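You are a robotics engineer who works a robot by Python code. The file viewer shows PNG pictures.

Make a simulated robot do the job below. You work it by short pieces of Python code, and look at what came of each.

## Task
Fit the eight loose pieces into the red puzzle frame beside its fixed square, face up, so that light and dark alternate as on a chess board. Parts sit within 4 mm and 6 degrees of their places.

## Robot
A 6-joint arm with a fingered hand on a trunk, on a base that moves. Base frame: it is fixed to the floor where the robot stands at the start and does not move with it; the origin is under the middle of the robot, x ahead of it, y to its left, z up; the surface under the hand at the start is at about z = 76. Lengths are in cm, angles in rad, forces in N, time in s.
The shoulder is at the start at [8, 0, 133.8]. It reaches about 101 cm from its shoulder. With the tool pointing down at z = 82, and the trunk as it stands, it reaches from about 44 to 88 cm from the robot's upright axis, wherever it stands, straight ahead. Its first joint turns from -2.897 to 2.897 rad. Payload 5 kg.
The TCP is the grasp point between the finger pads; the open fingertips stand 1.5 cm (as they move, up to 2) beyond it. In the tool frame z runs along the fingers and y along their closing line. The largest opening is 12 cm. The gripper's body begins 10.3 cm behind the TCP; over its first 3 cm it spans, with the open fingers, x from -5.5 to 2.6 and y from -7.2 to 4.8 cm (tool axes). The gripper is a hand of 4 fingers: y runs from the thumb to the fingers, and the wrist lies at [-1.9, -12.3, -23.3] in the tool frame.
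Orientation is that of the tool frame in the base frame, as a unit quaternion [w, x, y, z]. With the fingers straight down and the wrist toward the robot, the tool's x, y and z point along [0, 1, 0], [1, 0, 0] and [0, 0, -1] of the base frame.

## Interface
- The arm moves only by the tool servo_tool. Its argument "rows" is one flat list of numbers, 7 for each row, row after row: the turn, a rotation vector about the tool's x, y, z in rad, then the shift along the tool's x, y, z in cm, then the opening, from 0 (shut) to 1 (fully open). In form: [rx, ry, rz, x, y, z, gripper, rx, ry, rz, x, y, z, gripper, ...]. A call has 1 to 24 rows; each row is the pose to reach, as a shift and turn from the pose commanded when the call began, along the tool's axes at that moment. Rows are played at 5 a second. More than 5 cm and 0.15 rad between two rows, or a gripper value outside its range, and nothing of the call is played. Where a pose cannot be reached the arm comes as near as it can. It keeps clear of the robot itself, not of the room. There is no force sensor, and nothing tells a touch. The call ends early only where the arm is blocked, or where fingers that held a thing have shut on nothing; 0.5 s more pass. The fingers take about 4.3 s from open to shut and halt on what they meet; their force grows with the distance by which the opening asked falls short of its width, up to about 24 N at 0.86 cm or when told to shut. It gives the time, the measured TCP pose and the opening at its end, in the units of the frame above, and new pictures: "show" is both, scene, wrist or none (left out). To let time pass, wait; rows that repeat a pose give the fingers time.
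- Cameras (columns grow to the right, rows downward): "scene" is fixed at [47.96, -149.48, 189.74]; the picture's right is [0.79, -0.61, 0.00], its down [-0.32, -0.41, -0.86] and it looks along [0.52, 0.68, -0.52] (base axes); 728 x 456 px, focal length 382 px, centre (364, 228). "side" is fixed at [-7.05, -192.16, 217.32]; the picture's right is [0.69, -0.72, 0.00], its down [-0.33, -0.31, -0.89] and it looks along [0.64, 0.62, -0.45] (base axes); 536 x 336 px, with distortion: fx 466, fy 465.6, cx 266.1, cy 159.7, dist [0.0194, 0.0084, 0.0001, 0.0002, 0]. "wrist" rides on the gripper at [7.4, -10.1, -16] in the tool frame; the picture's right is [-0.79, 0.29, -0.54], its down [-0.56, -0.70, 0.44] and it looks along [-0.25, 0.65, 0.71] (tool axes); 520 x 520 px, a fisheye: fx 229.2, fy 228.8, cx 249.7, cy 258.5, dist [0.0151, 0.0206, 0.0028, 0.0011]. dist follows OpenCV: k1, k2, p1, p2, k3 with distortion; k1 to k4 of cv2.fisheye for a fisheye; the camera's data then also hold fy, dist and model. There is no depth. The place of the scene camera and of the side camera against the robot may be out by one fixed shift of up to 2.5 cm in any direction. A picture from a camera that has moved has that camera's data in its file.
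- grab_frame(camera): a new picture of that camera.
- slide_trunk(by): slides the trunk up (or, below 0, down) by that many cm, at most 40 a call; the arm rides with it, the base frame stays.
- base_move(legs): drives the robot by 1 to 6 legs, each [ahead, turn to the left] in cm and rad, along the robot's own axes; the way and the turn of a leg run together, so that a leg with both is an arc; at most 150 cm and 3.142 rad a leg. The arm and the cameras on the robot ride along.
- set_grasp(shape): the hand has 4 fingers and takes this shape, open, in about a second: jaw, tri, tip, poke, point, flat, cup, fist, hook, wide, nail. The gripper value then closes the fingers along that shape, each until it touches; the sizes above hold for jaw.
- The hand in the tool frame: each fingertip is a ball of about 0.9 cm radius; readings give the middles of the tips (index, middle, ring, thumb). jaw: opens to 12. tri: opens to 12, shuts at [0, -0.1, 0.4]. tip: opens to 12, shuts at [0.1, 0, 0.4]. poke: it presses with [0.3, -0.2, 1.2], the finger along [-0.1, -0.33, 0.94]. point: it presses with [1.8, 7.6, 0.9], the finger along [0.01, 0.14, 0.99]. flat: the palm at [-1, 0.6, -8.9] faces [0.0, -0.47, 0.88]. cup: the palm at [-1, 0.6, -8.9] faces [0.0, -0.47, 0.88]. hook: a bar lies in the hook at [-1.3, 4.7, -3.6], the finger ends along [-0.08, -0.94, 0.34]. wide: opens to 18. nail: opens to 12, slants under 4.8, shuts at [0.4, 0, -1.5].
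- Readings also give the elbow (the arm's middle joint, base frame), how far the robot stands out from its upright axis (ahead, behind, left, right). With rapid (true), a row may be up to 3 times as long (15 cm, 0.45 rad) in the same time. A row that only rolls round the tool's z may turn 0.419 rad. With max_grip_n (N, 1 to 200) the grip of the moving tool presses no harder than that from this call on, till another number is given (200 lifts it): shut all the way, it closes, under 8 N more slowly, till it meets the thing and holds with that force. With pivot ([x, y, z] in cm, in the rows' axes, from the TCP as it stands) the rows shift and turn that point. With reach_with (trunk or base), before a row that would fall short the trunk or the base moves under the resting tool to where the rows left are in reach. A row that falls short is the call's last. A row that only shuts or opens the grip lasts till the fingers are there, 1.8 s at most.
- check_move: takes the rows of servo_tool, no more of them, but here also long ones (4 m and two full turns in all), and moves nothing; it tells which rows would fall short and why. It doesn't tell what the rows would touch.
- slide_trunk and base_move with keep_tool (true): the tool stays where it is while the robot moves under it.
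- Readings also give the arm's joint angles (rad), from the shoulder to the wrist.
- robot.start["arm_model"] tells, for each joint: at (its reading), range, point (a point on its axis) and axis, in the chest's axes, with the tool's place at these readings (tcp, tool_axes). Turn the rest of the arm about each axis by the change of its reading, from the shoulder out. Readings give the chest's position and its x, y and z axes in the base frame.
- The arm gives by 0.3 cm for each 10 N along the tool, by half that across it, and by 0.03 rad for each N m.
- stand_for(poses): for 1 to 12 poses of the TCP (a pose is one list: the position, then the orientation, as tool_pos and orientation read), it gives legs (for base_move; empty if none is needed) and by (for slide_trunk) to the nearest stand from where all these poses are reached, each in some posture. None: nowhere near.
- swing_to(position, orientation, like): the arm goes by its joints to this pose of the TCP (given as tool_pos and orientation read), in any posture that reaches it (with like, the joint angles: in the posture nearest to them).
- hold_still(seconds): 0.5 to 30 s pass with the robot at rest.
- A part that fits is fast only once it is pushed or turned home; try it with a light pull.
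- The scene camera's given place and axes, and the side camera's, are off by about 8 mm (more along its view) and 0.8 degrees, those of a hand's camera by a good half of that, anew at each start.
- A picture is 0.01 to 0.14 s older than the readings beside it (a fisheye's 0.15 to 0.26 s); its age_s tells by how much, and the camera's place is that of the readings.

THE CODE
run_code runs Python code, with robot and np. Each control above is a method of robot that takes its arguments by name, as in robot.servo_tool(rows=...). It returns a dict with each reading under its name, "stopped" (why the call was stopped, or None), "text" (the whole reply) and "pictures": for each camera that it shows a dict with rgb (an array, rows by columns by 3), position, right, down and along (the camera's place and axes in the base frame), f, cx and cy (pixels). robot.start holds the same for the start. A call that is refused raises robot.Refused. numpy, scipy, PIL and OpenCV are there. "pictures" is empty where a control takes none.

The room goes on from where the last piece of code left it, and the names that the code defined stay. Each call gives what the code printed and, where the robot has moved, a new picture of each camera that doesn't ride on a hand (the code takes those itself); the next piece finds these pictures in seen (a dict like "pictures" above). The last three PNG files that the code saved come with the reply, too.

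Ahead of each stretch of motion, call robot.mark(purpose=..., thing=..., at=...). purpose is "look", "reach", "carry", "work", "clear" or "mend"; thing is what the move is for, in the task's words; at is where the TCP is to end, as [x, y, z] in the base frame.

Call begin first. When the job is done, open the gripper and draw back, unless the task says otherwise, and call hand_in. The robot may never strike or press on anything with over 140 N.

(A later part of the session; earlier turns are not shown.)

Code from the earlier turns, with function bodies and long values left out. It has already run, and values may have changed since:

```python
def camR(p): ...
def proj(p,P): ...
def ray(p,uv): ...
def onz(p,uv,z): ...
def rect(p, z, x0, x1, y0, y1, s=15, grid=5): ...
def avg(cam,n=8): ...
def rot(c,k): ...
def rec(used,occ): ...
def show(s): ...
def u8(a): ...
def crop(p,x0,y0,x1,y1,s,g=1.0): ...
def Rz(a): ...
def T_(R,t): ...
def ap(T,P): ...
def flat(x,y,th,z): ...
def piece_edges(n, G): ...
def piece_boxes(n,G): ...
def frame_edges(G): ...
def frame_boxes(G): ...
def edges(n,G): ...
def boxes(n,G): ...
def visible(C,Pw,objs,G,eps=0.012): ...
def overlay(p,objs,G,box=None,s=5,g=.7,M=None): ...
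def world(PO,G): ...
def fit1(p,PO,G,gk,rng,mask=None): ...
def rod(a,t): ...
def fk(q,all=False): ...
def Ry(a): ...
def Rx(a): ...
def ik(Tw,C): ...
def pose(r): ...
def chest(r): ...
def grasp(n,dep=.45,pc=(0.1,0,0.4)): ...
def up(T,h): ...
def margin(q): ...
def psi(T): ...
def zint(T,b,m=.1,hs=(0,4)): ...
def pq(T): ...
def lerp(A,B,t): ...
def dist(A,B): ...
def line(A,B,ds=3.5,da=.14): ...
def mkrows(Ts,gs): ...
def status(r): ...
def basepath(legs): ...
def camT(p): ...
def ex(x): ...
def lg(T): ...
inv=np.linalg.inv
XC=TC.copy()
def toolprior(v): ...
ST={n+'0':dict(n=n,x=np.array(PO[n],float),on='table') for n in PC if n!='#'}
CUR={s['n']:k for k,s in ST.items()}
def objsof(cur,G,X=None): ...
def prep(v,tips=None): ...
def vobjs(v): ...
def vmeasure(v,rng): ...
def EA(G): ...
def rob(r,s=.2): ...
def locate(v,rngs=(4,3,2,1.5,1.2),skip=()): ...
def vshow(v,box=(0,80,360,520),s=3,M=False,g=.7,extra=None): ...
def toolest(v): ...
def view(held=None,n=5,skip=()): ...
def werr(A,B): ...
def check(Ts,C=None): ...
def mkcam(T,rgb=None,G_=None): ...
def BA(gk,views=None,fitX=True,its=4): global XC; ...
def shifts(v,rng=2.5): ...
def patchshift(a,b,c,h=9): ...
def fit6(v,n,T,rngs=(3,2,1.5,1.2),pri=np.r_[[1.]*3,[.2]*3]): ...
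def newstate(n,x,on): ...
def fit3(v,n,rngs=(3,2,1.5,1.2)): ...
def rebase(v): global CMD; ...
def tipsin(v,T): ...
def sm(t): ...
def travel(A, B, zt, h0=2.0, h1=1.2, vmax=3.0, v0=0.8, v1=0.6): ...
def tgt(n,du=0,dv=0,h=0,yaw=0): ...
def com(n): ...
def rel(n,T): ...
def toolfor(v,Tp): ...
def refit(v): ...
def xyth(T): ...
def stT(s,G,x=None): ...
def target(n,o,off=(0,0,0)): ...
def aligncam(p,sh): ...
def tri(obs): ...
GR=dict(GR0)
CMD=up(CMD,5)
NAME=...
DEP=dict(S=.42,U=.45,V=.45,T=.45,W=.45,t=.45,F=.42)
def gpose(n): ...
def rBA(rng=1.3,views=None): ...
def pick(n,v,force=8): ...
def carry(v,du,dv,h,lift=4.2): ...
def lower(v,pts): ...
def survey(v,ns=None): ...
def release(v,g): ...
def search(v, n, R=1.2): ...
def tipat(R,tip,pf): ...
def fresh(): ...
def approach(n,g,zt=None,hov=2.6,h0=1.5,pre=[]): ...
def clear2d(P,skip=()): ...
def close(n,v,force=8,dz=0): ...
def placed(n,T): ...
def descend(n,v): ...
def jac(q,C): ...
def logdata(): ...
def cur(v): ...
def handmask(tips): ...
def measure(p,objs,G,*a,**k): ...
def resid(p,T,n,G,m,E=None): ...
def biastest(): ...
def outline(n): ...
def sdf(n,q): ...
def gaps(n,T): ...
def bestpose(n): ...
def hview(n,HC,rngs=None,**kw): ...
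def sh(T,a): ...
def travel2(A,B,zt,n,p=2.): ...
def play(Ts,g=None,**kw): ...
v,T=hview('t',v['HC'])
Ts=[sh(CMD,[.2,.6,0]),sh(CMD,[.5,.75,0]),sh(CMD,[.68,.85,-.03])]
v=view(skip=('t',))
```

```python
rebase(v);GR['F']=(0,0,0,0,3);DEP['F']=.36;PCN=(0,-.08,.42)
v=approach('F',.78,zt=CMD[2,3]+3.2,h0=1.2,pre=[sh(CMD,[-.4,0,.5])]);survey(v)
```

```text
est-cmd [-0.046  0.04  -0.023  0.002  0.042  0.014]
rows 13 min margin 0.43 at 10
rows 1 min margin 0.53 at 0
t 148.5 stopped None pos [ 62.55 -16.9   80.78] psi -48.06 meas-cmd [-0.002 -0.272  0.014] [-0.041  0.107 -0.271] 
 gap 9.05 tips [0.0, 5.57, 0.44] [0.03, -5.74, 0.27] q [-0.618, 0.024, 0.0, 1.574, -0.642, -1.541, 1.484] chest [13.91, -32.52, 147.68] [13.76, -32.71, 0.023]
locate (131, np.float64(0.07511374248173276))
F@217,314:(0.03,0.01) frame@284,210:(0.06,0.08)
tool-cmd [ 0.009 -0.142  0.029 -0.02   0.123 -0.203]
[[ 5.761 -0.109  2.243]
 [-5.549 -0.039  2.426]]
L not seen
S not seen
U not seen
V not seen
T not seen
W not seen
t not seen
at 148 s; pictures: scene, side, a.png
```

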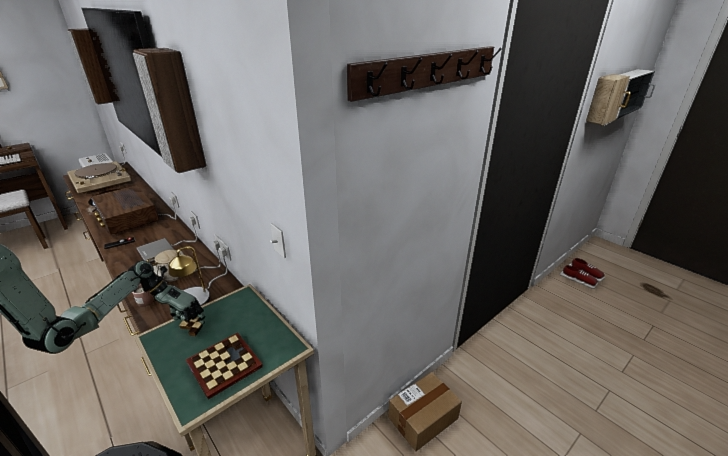

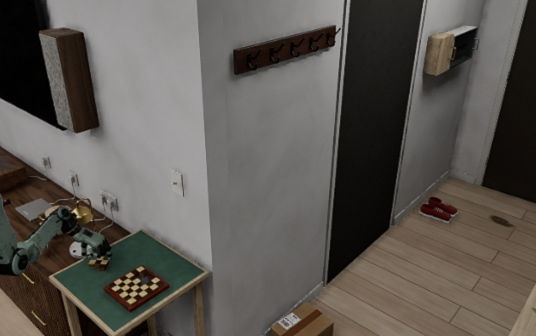

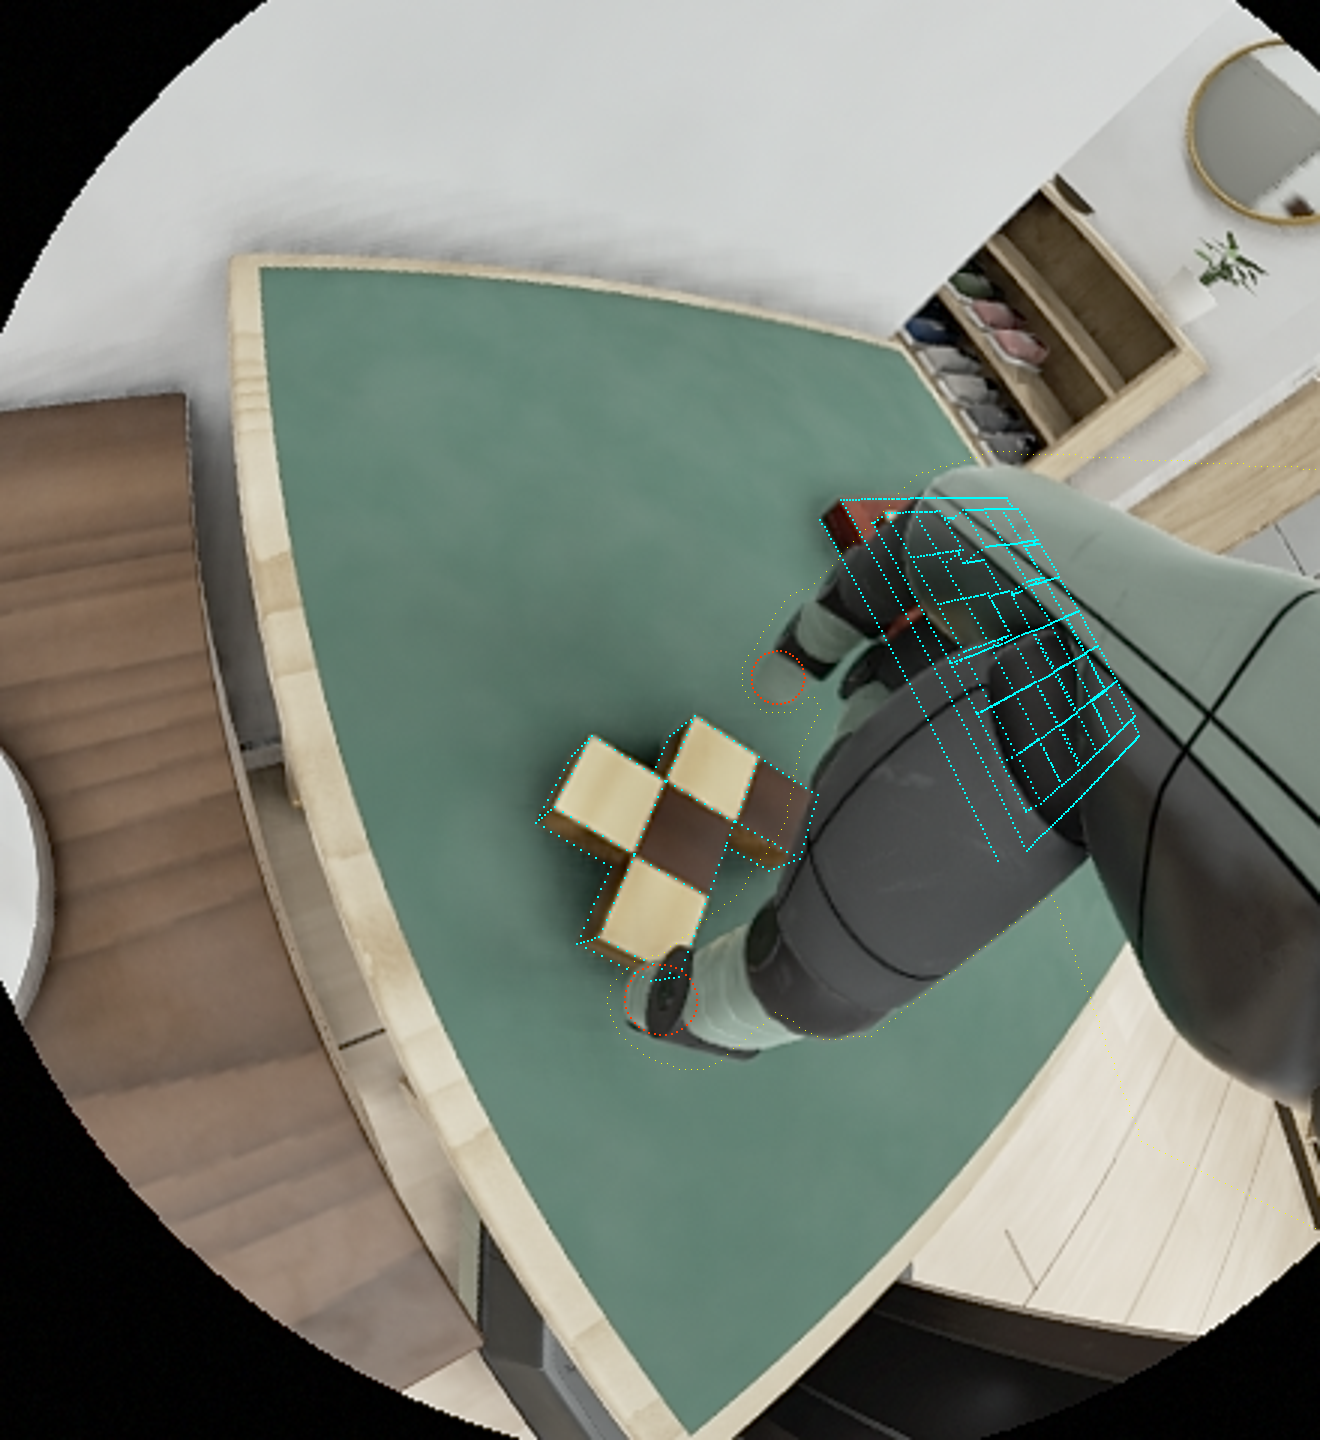

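```python
rebase(v);A=gpose('F');h=CMD[2,3]-A[2,3]
robot.mark(purpose='reach',thing=NAME['F'],at=A[:3,3].tolist())
play([up(A,a) for a in(h*.62,h*.27,h*.07,0)])
v=view();shifts(v);T0=vobjs(v)['F'];e=werr(toolest(v),A);print('tool-goal',e);print(tipsin(v,T0));Tb=fit6(v,'F',T0);print('bias',werr(Tb[0],T0),Tb[1:3],tipsin(v,Tb[0]))
vshow(v,(150,220,320,400),6).save('a.png')
if abs(e[2])<.07 and np.linalg.norm(e[:2])<.2 and Tb[2]<.2: v=close('F',v)
```

```text
est-cmd [ 0.009 -0.142  0.029 -0.02   0.123 -0.203]
t 149.6 stopped None pos [ 62.65 -16.45  78.17] psi -48.06 meas-cmd [0.098 0.178 0.004] [-0.041  0.107 -0.271] 
 gap 9.05 tips [0.0, 5.57, 0.44] [0.03, -5.74, 0.27] q [-0.625, 0.038, 0.0, 1.482, -0.646, -1.482, 1.536] chest [13.92, -32.52, 147.68] [13.77, -32.71, 0.023]
locate (98, np.float64(0.0816817372421462))
F@224,308:(0.01,0.01) frame@294,201:(0.07,0.05)
tool-goal [ 0.1    0.206  0.161  0.017  0.131 -0.211]
[[ 5.564  0.191 -0.229]
 [-5.746  0.263 -0.039]]
bias [ 0.01  -0.028 -0.047  0.153 -0.333  0.209] (111, np.float64(0.07858081293963341)) [[ 5.537  0.181 -0.194]
 [-5.772  0.296  0.017]]
at 150 s; pictures: scene, side, a.png
```

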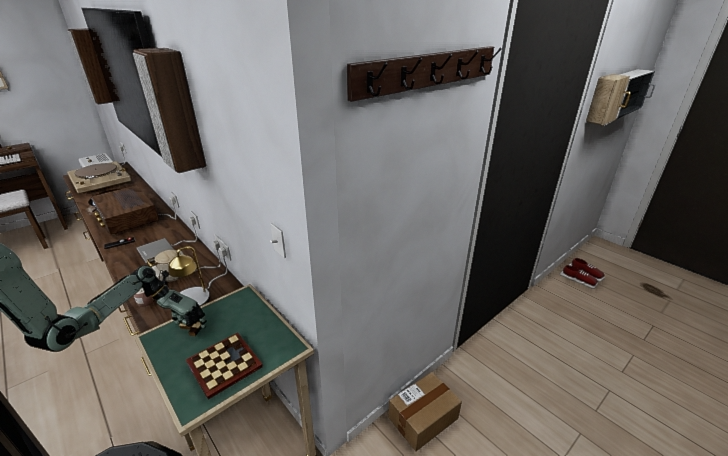

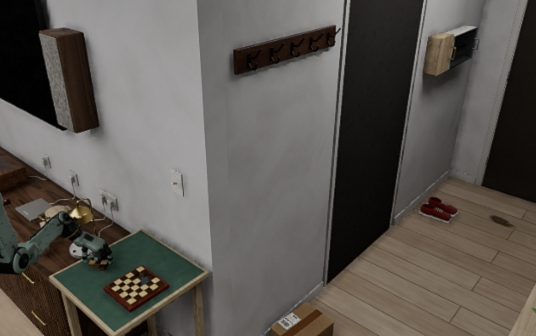

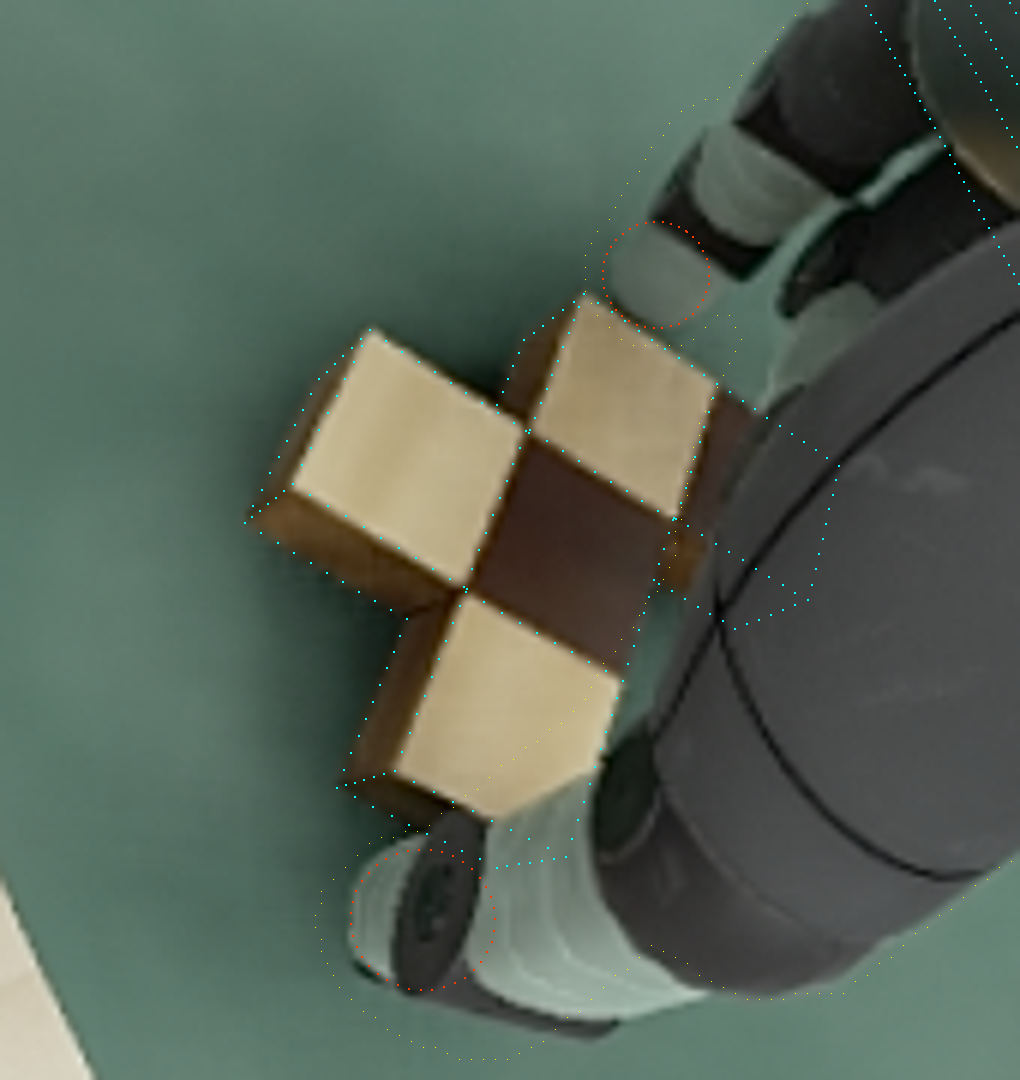

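```python
rebase(v);play([up(A,-.02)])
v=view();T0=vobjs(v)['F'];e=werr(toolest(v),A);print('tool-goal',e);print(tipsin(v,T0))
if abs(e[2])<.09 and np.linalg.norm(e[:2])<.2: v=close('F',v)
```

```text
est-cmd [ 0.1    0.206  0.161  0.017  0.131 -0.211]
t 150.2 stopped None pos [ 62.59 -16.61  78.01] psi -47.70 meas-cmd [ 0.038  0.018 -0.136] [-0.09  -0.403  0.091] 
 gap 9.05 tips [0.0, 5.57, 0.44] [0.03, -5.74, 0.27] q [-0.623, 0.03, 0.0, 1.484, -0.651, -1.466, 1.539] chest [13.91, -32.54, 147.68] [13.77, -32.71, 0.023]
locate (90, np.float64(0.07388747361090668))
tool-goal [ 0.141  0.096 -0.129  0.074 -0.423  0.229]
[[ 5.675  0.194 -0.487]
 [-5.635  0.178 -0.362]]
at 150 s; pictures: scene, side
```

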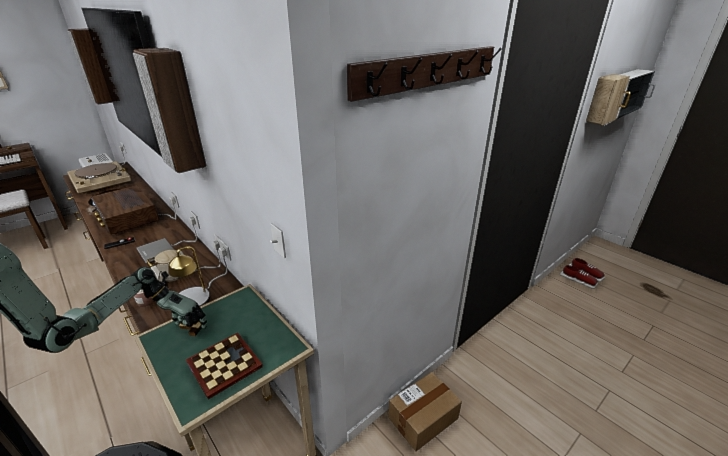

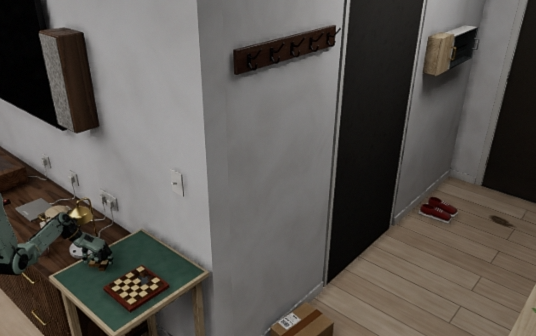

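```python
B=CMD@T_(np.eye(3),[-.14,0,-.1])
play([B,B],0.0,max_grip_n=8);del CUR['F']
v,T=hview('F',inv(toolest(v)@T_(np.eye(3),[-.1,0,-.05])@XC)@T0);print('moved',werr(T,T0));print(tipsin(v,T))
vshow(v,(150,220,320,400),6).save('b.png')
```

```text
t 151.0 stopped None pos [ 62.52 -16.79  78.04] psi -47.70 meas-cmd [ 0.071 -0.068 -0.206] [-0.09  -0.403  0.091] 
 gap 7.72 tips [-0.02, 4.88, 0.41] [-0.01, -5.03, 0.16] q [-0.621, 0.024, 0.0, 1.491, -0.651, -1.468, 1.536] chest [13.94, -32.51, 147.68] [13.77, -32.71, 0.023]
locate (24, np.float64(0.07969475490110785))
held F [(74, 0.06), (113, 0.07), (113, 0.07)] sd [0.027 0.015 0.044] [0.32  0.431 0.165] 
 slip [ 0.185 -0.005 -0.05   0.029 -0.436  0.832]
moved [ 0.075 -0.174 -0.058 -0.01  -0.402  0.808]
[[ 4.855 -0.136 -0.383]
 [-5.054 -0.021 -0.126]]
at 151 s; pictures: scene, side, b.png
```

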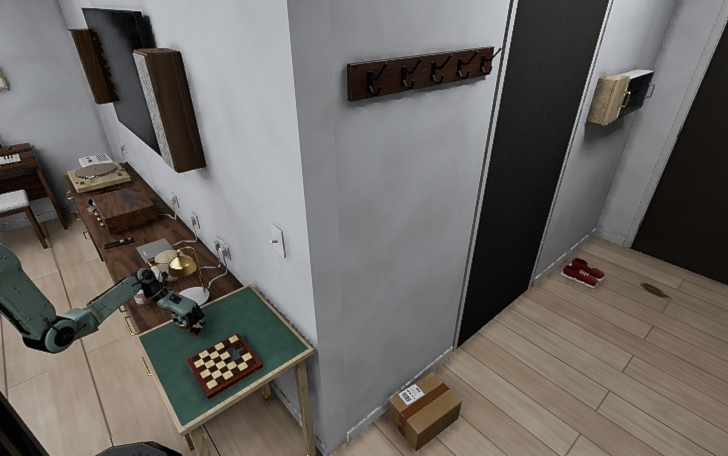

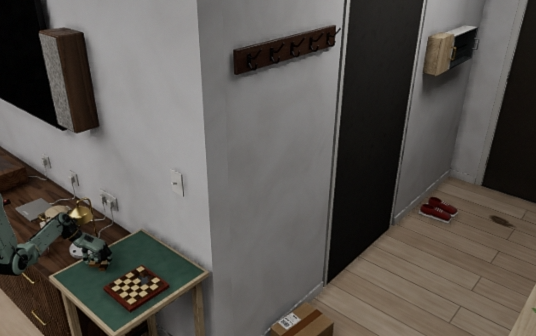

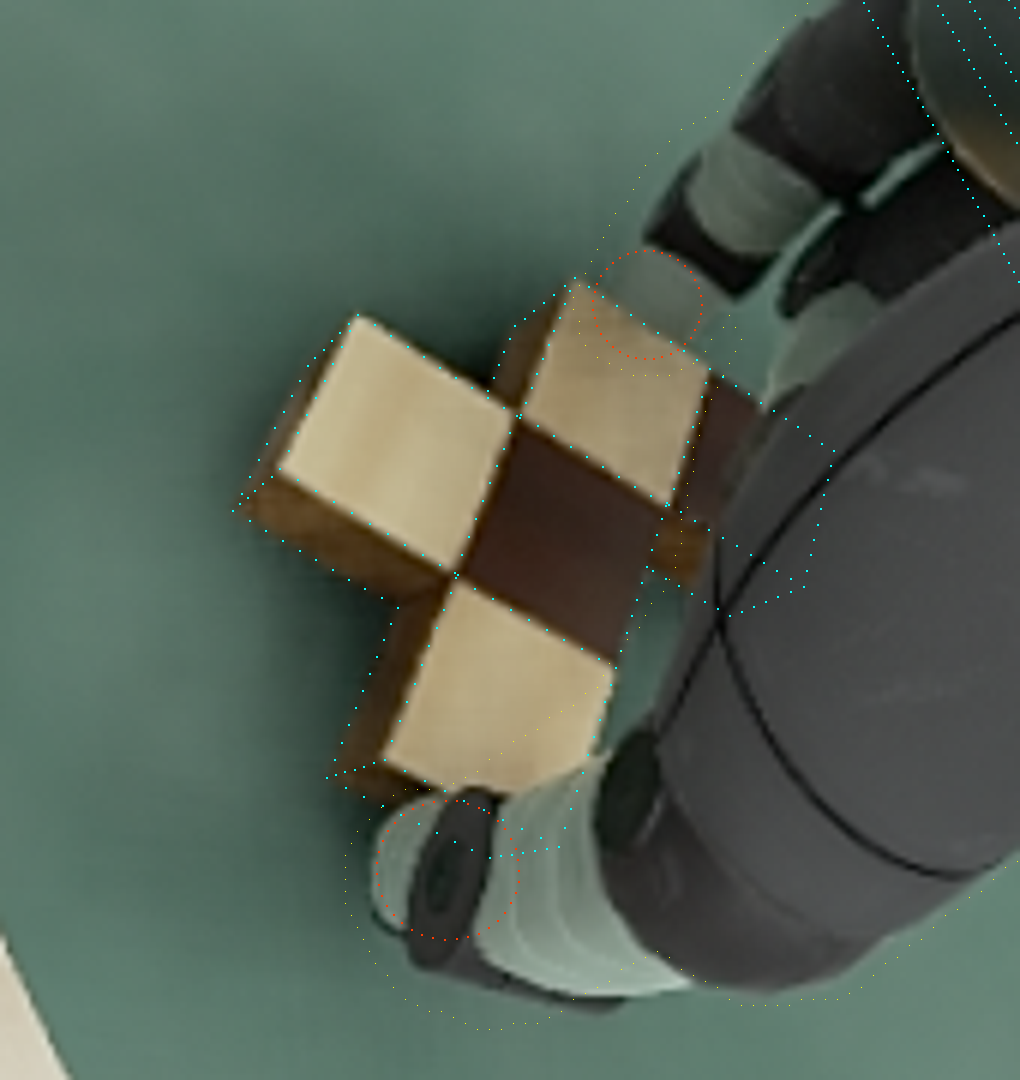

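```python
bp=bestpose('F'); v=carry(v,bp[0],bp[1],2.45)
print(cur(v), gaps('F',v['C']@v['HC']))
```

```text
best [ 0.019  0.002 -0.557] {'U': 0.09, 'T': 0.162, 'W': 0.181, 't': 0.102, 'frame': 0.088}
est-cmd [ 0.061 -0.046 -0.167  0.035 -0.389  0.205]
rows 13 min margin 0.40 at 10
t 154.0 stopped None pos [ 69.95 -41.54  81.51] psi -88.17 meas-cmd [-0.119 -0.051  0.113] [-0.041  0.018 -0.054] 
 gap 7.62 tips [0.02, 4.75, 0.56] [0.1, -4.89, 0.34] q [-0.04, 0.197, 0.0, 1.375, -0.646, -1.593, 1.595] chest [13.92, -32.53, 147.68] [13.76, -32.71, 0.023]
locate (244, np.float64(0.10125478292507482))
held F [(134, 0.09), (134, 0.09), (134, 0.08)] sd [0.019 0.011 0.032] [0.237 0.341 0.142] 
 slip [ 0.054  0.041  0.034 -0.251 -0.329 -0.163]
rel [-0.098 -0.064  2.701 -0.024 -0.166 -0.044] tool-cmd [-0.124  0.075  0.216  0.085  0.345  0.12 ]
frame@248,338:(-0.08,0.00) U@192,369:(-0.11,-0.04) V@292,395:(0.06,-0.01) W@248,251:(0.01,0.12) t@227,257:(0.22,-0.07) #@299,402:(-0.23,-0.19) F@226,305:(0.00,-0.01)
[[ 4.761 -0.14  -0.588]
 [-4.876  0.016 -0.317]]
[-0.098 -0.064  2.701 -0.024 -0.166 -0.044] {'U': -0.026, 'T': 0.085, 'W': 0.185, 't': 0.22, 'frame': 0.17}
at 154 s; pictures: scene, side, a.png, b.png
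```

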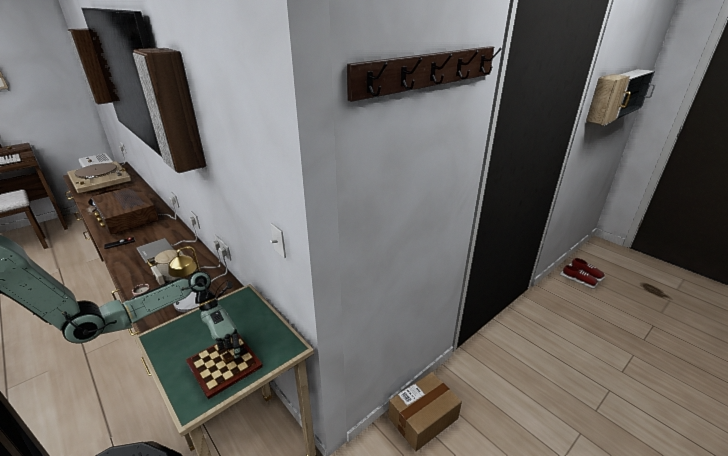

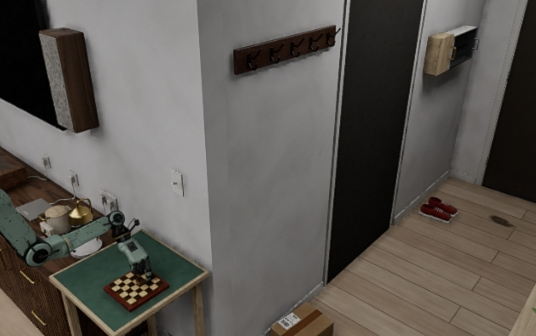

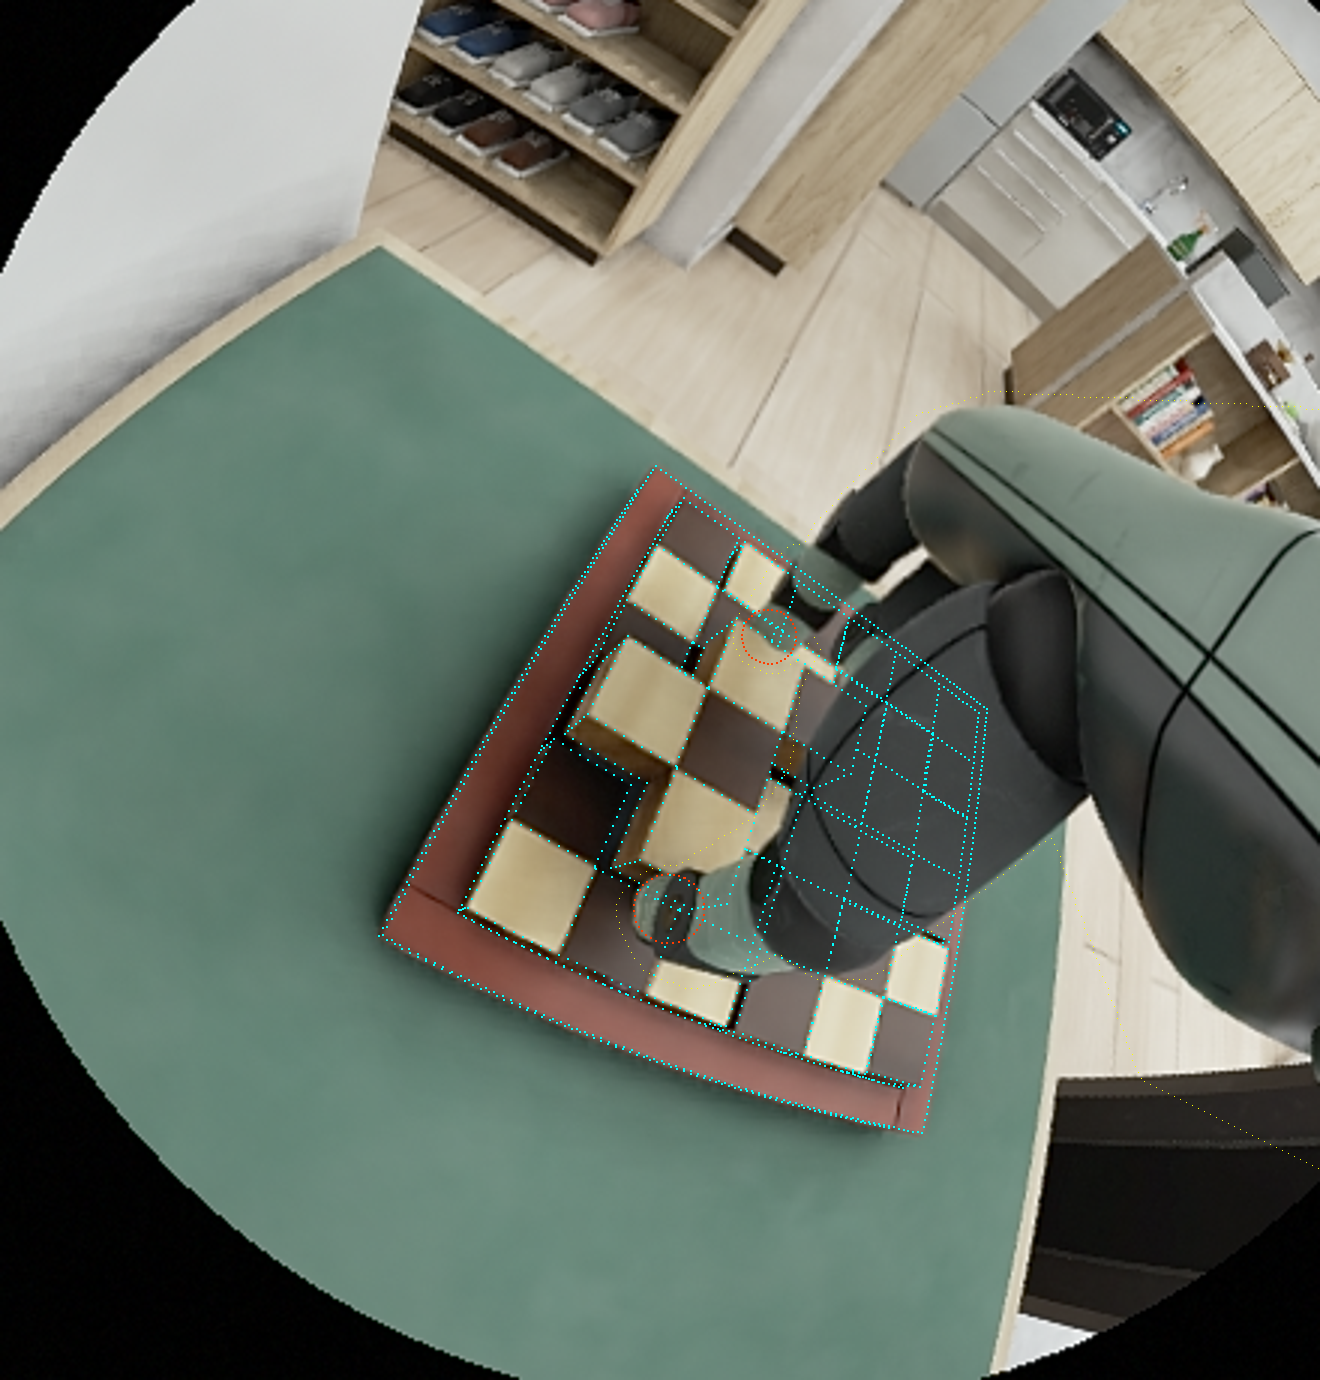

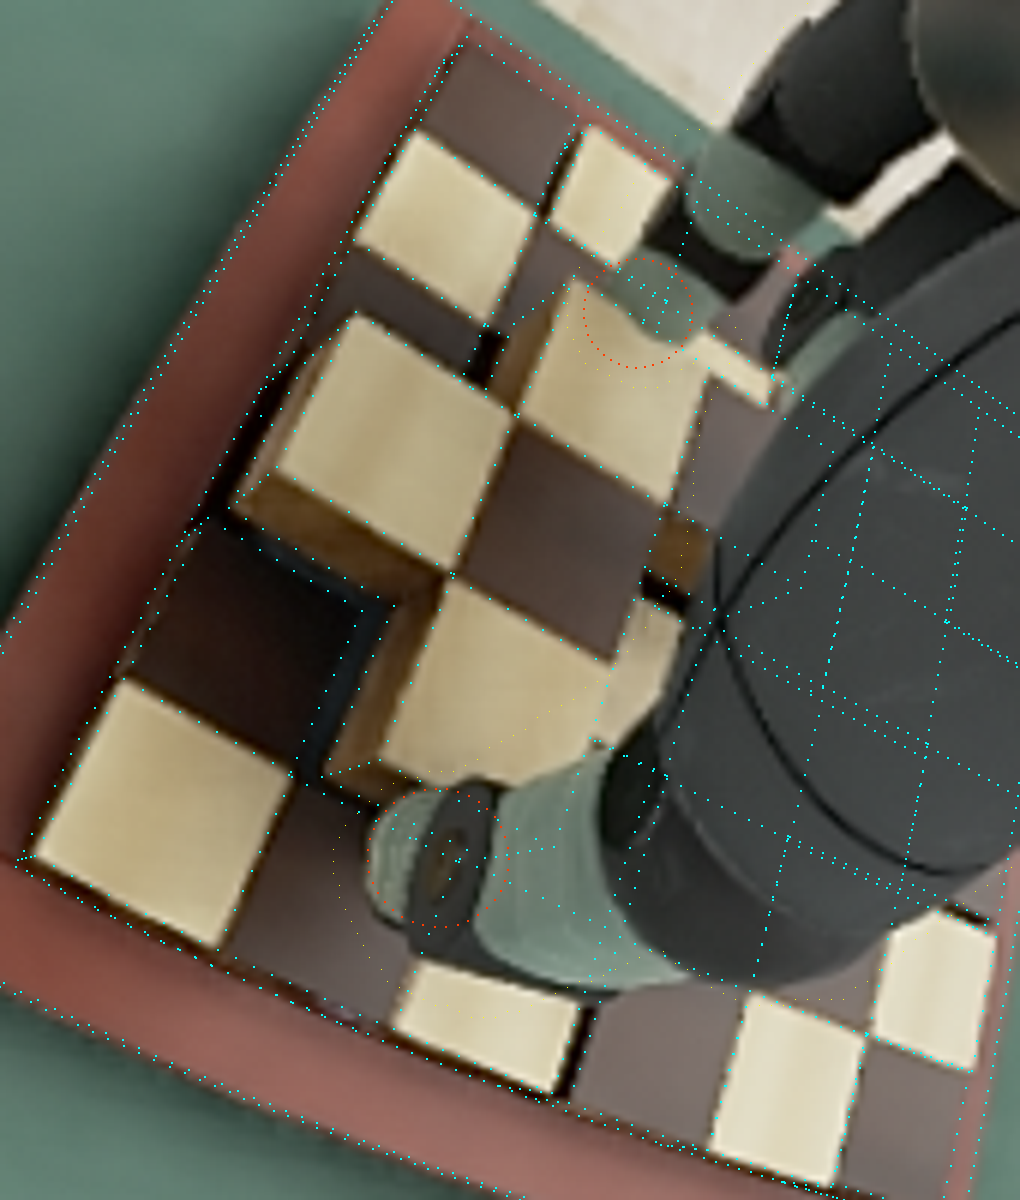

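```python
v=lower(v,[(bp[0],bp[1],2.1,bp[2])])
print(cur(v), gaps('F',v['C']@v['HC']))
```

```text
est-cmd [-0.124  0.075  0.216  0.085  0.345  0.12 ]
t 154.5 stopped None pos [ 69.9  -41.52  80.92] psi -88.51 meas-cmd [-0.12   0.009 -0.093] [-0.295 -0.308 -0.005] 
 gap 7.62 tips [0.02, 4.75, 0.56] [0.1, -4.89, 0.34] q [-0.038, 0.204, 0.0, 1.349, -0.646, -1.583, 1.614] chest [13.89, -32.56, 147.73] [13.77, -32.71, 0.023]
locate (263, np.float64(0.10510554147100765))
held F [(128, 0.08), (125, 0.08), (128, 0.08)] sd [0.02  0.012 0.033] [0.248 0.345 0.145] 
 slip [ 0.001  0.002  0.004 -0.023 -0.082  0.033]
rel [ 0.007 -0.031  2.176  0.349 -0.316 -0.646] tool-cmd [-0.04   0.014  0.069 -0.28  -0.279 -0.122]
frame@243,346:(0.03,0.13) U@192,360:(-0.07,-0.13) V@297,394:(0.07,-0.03) W@250,249:(0.00,0.09) t@230,251:(0.22,-0.03) #@305,403:(-0.18,-0.19) F@227,304:(-0.00,-0.00)
[ 0.007 -0.031  2.176  0.349 -0.316 -0.646] {'U': 0.066, 'T': 0.15, 'W': 0.186, 't': 0.102, 'frame': 0.113}
at 154 s; pictures: scene, side, a.png
```

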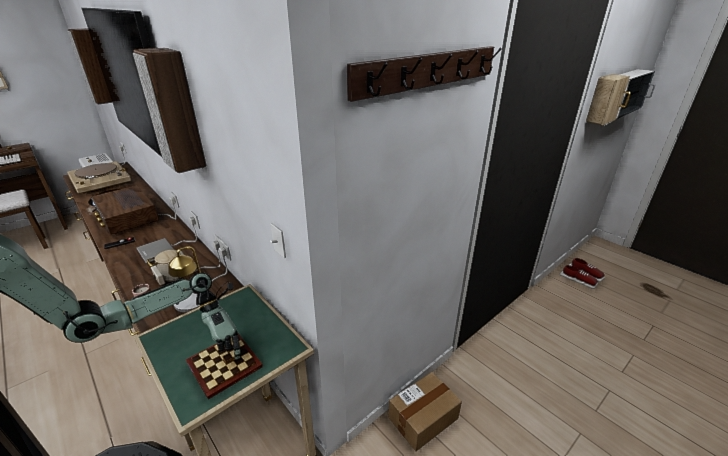

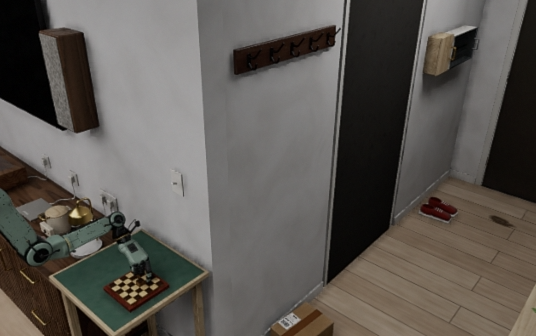

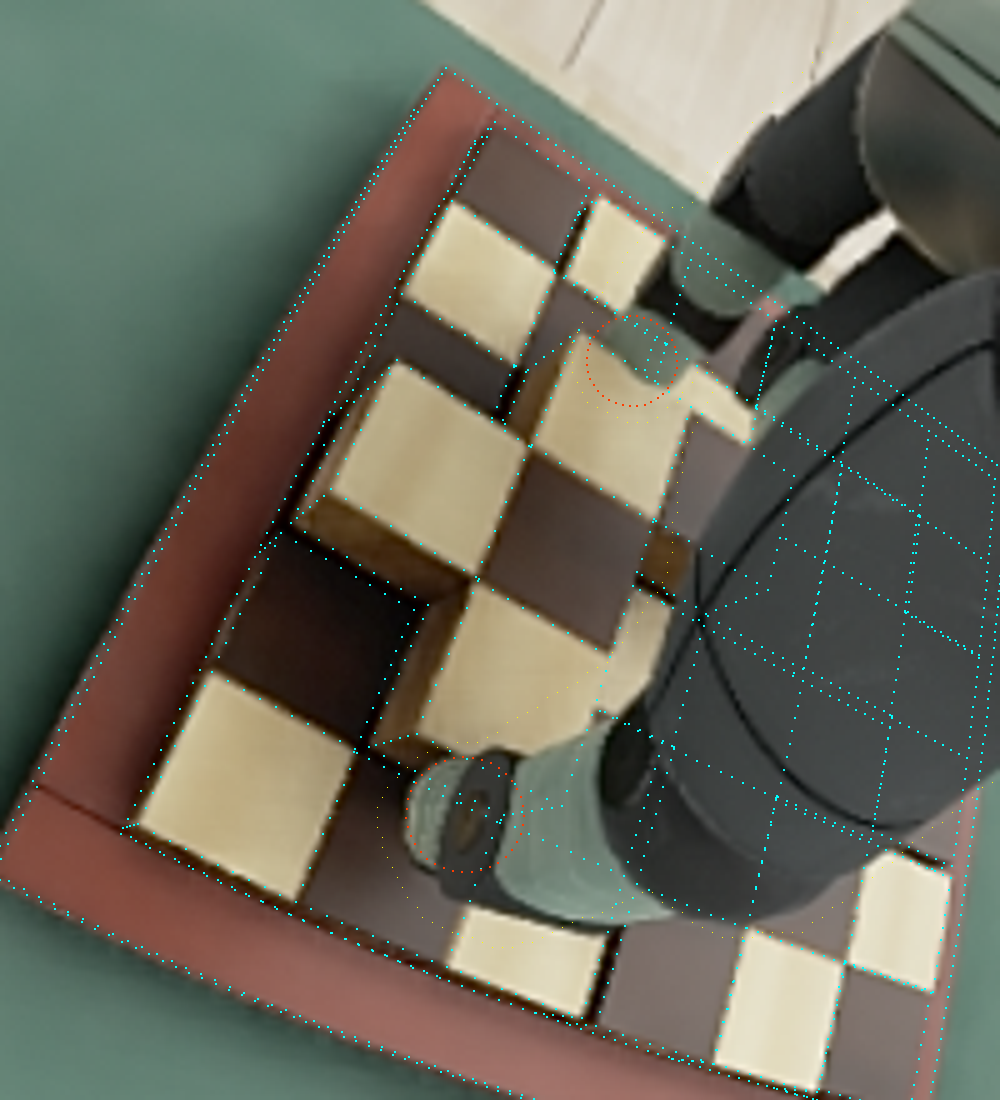

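```python
Ts=[sh(CMD,[.0,.02,-.2]),sh(CMD,[.0,.02,-.42]),sh(CMD,[.0,.02,-.66])]
robot.mark(purpose='carry',thing=NAME['F'],at=Ts[-1][:3,3].tolist())
play(Ts)
v,T=hview('F',v['HC']);print('rel',rel('F',T),'tool-cmd',werr(toolest(v),CMD));shifts(v)
vshow(v,(130,200,330,420),5).save('a.png');print(gaps('F',T))
```

```text
t 155.3 stopped None pos [ 70.19 -41.67  80.3 ] psi -88.51 meas-cmd [ 0.15  -0.142 -0.053] [-0.408 -0.425 -0.005] 
 gap 7.59 tips [-0.02, 4.8, 0.44] [0.03, -5.04, 0.31] q [-0.038, 0.211, 0.0, 1.321, -0.648, -1.56, 1.627] chest [13.79, -32.5, 147.81] [13.77, -32.71, 0.023]
locate (265, np.float64(0.11186461141355296))
held F [(102, 0.07), (102, 0.07), (101, 0.06)] sd [0.023 0.015 0.038] [0.342 0.343 0.144] 
 slip [-0.048 -0.043 -0.068 -0.204  0.248  0.272]
rel [ 0.186  0.067  1.302  0.067 -0.548 -0.313] tool-cmd [ 0.095 -0.114 -0.081 -0.319 -0.253 -0.062]
frame@256,350:(-0.12,0.11) U@202,367:(-0.09,-0.06) V@303,394:(0.10,0.01) t@232,254:(0.18,-0.05) #@307,401:(-0.27,-0.31) F@232,303:(0.00,-0.00)
{'U': 0.054, 'T': 0.323, 'W': -0.007, 't': -0.047, 'frame': 0.03}
at 155 s; pictures: scene, side, a.png
```

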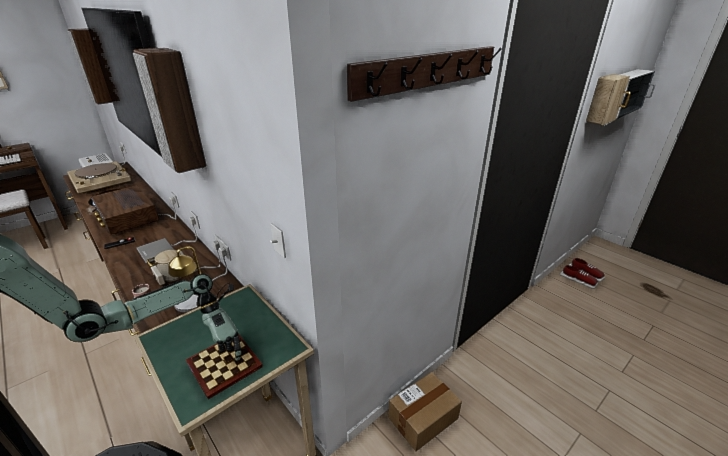

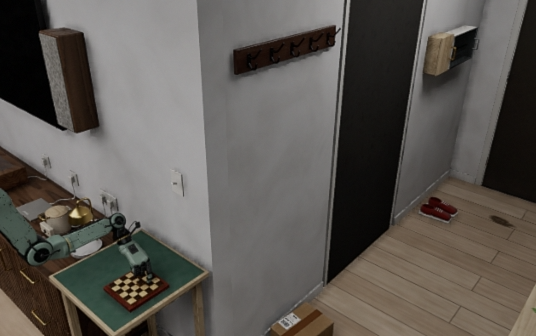

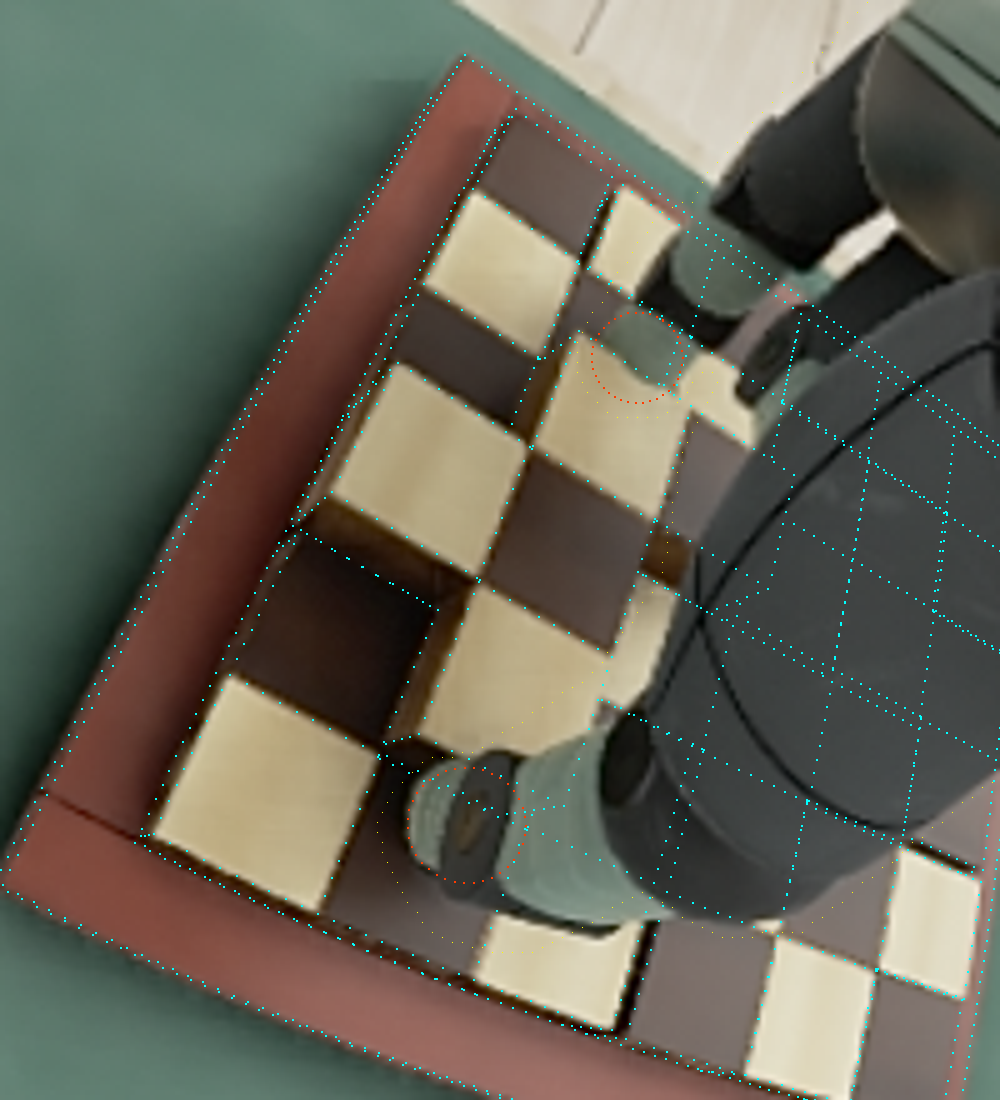

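```python
Ts=[sh(CMD,[-.09,-.13,.0])]
robot.mark(purpose='carry',thing=NAME['F'],at=Ts[-1][:3,3].tolist())
play(Ts)
v,T=hview('F',v['HC']);print('rel',rel('F',T),'tool-cmd',werr(toolest(v),CMD));shifts(v)
vshow(v,(130,200,330,420),5).save('a.png');print(gaps('F',T))
```

```text
t 155.7 stopped None pos [ 70.16 -41.62  80.29] psi -88.63 meas-cmd [ 0.253 -0.176 -0.063] [-0.407 -0.539 -0.119] 
 gap 7.6 tips [-0.02, 4.8, 0.44] [-0.02, -4.92, 0.27] q [-0.038, 0.209, 0.0, 1.323, -0.648, -1.562, 1.628] chest [13.83, -32.53, 147.8] [13.77, -32.71, 0.023]
locate (266, np.float64(0.11269006471070585))
held F [(96, 0.06), (96, 0.07), (96, 0.06)] sd [0.026 0.015 0.041] [0.34  0.403 0.156] 
 slip [ 0.    -0.013  0.008 -0.038  0.481 -0.079]
rel [ 0.17   0.073  1.247 -0.205 -0.574 -0.395] tool-cmd [ 0.238 -0.168 -0.144 -0.317 -0.464 -0.067]
frame@253,350:(-0.09,0.16) U@202,367:(-0.12,-0.08) V@304,393:(0.10,-0.00) t@233,252:(0.17,-0.10) #@309,401:(-0.27,-0.22) F@232,302:(0.01,-0.01)
{'U': 0.048, 'T': 0.325, 'W': 0.013, 't': -0.044, 'frame': 0.026}
at 156 s; pictures: scene, side, a.png
```

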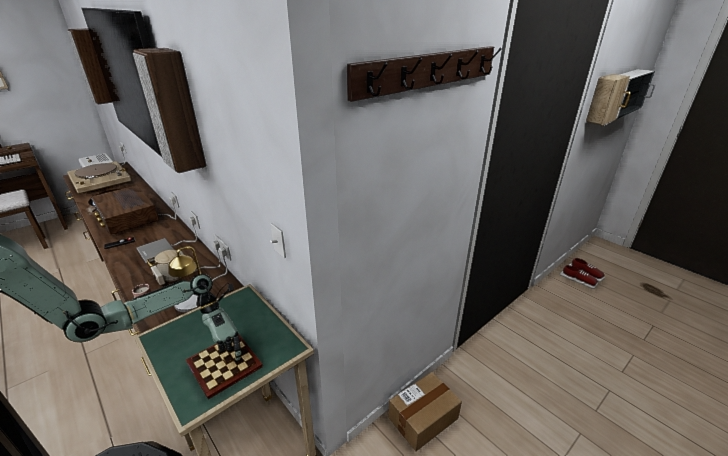

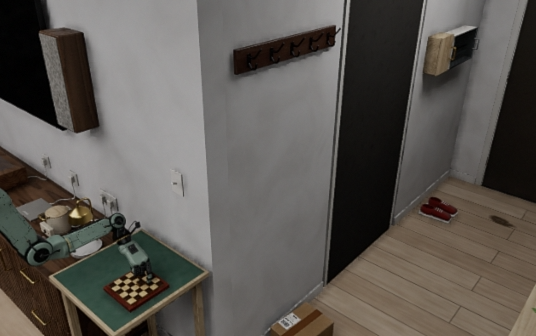

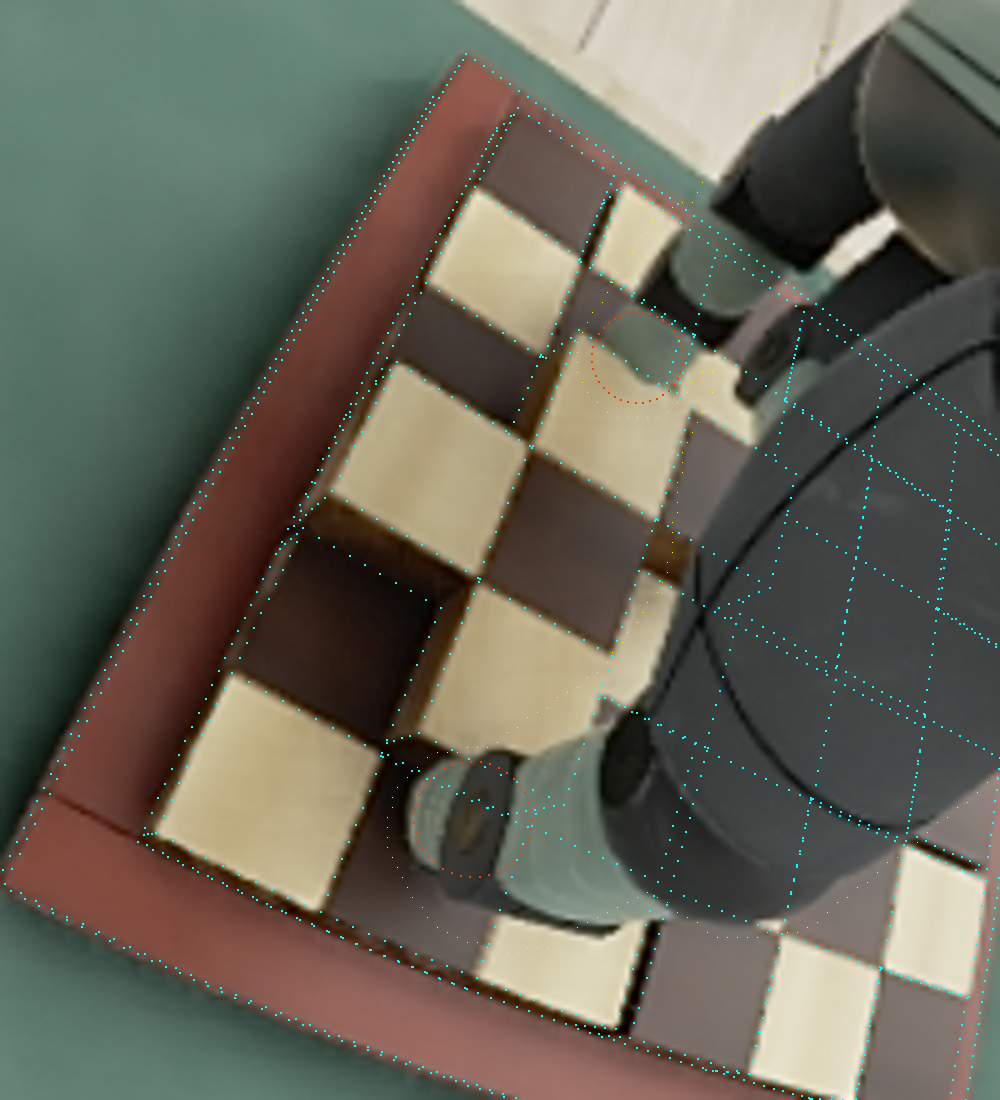

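```python
Ts=[sh(CMD,[-.07,-.13,.05])]
robot.mark(purpose='carry',thing=NAME['F'],at=Ts[-1][:3,3].tolist())
play(Ts)
v,T=hview('F',v['HC']);print('rel',rel('F',T),'tool-cmd',werr(toolest(v),CMD));shifts(v)
vshow(v,(130,200,330,420),5).save('a.png');print(gaps('F',T))
```

```text
t 156.4 stopped None pos [ 69.81 -41.42  80.26] psi -88.63 meas-cmd [ 0.036 -0.04  -0.143] [-0.408 -0.424 -0.119] 
 gap 7.6 tips [-0.02, 4.8, 0.44] [-0.02, -4.92, 0.27] q [-0.044, 0.202, 0.0, 1.332, -0.648, -1.567, 1.628] chest [13.84, -32.52, 147.79] [13.77, -32.71, 0.023]
locate (266, np.float64(0.12044260365629447))
held F [(105, 0.08), (105, 0.09), (105, 0.09)] sd [0.023 0.014 0.037] [0.281 0.389 0.157] 
 slip [ 0.031  0.009  0.041  0.305 -1.066 -0.158]
rel [-0.009 -0.078  1.28   0.794 -0.36  -0.568] tool-cmd [ 0.166 -0.074 -0.199 -0.37  -0.388 -0.077]
frame@241,343:(0.18,0.24) U@197,358:(-0.18,-0.11) V@303,392:(0.08,-0.01) W@252,241:(-0.06,0.11) t@232,251:(0.21,0.00) #@309,401:(-0.22,-0.28) F@229,301:(-0.00,-0.02)
{'U': 0.023, 'T': 0.14, 'W': 0.152, 't': 0.123, 'frame': 0.155}
at 156 s; pictures: scene, side, a.png
```

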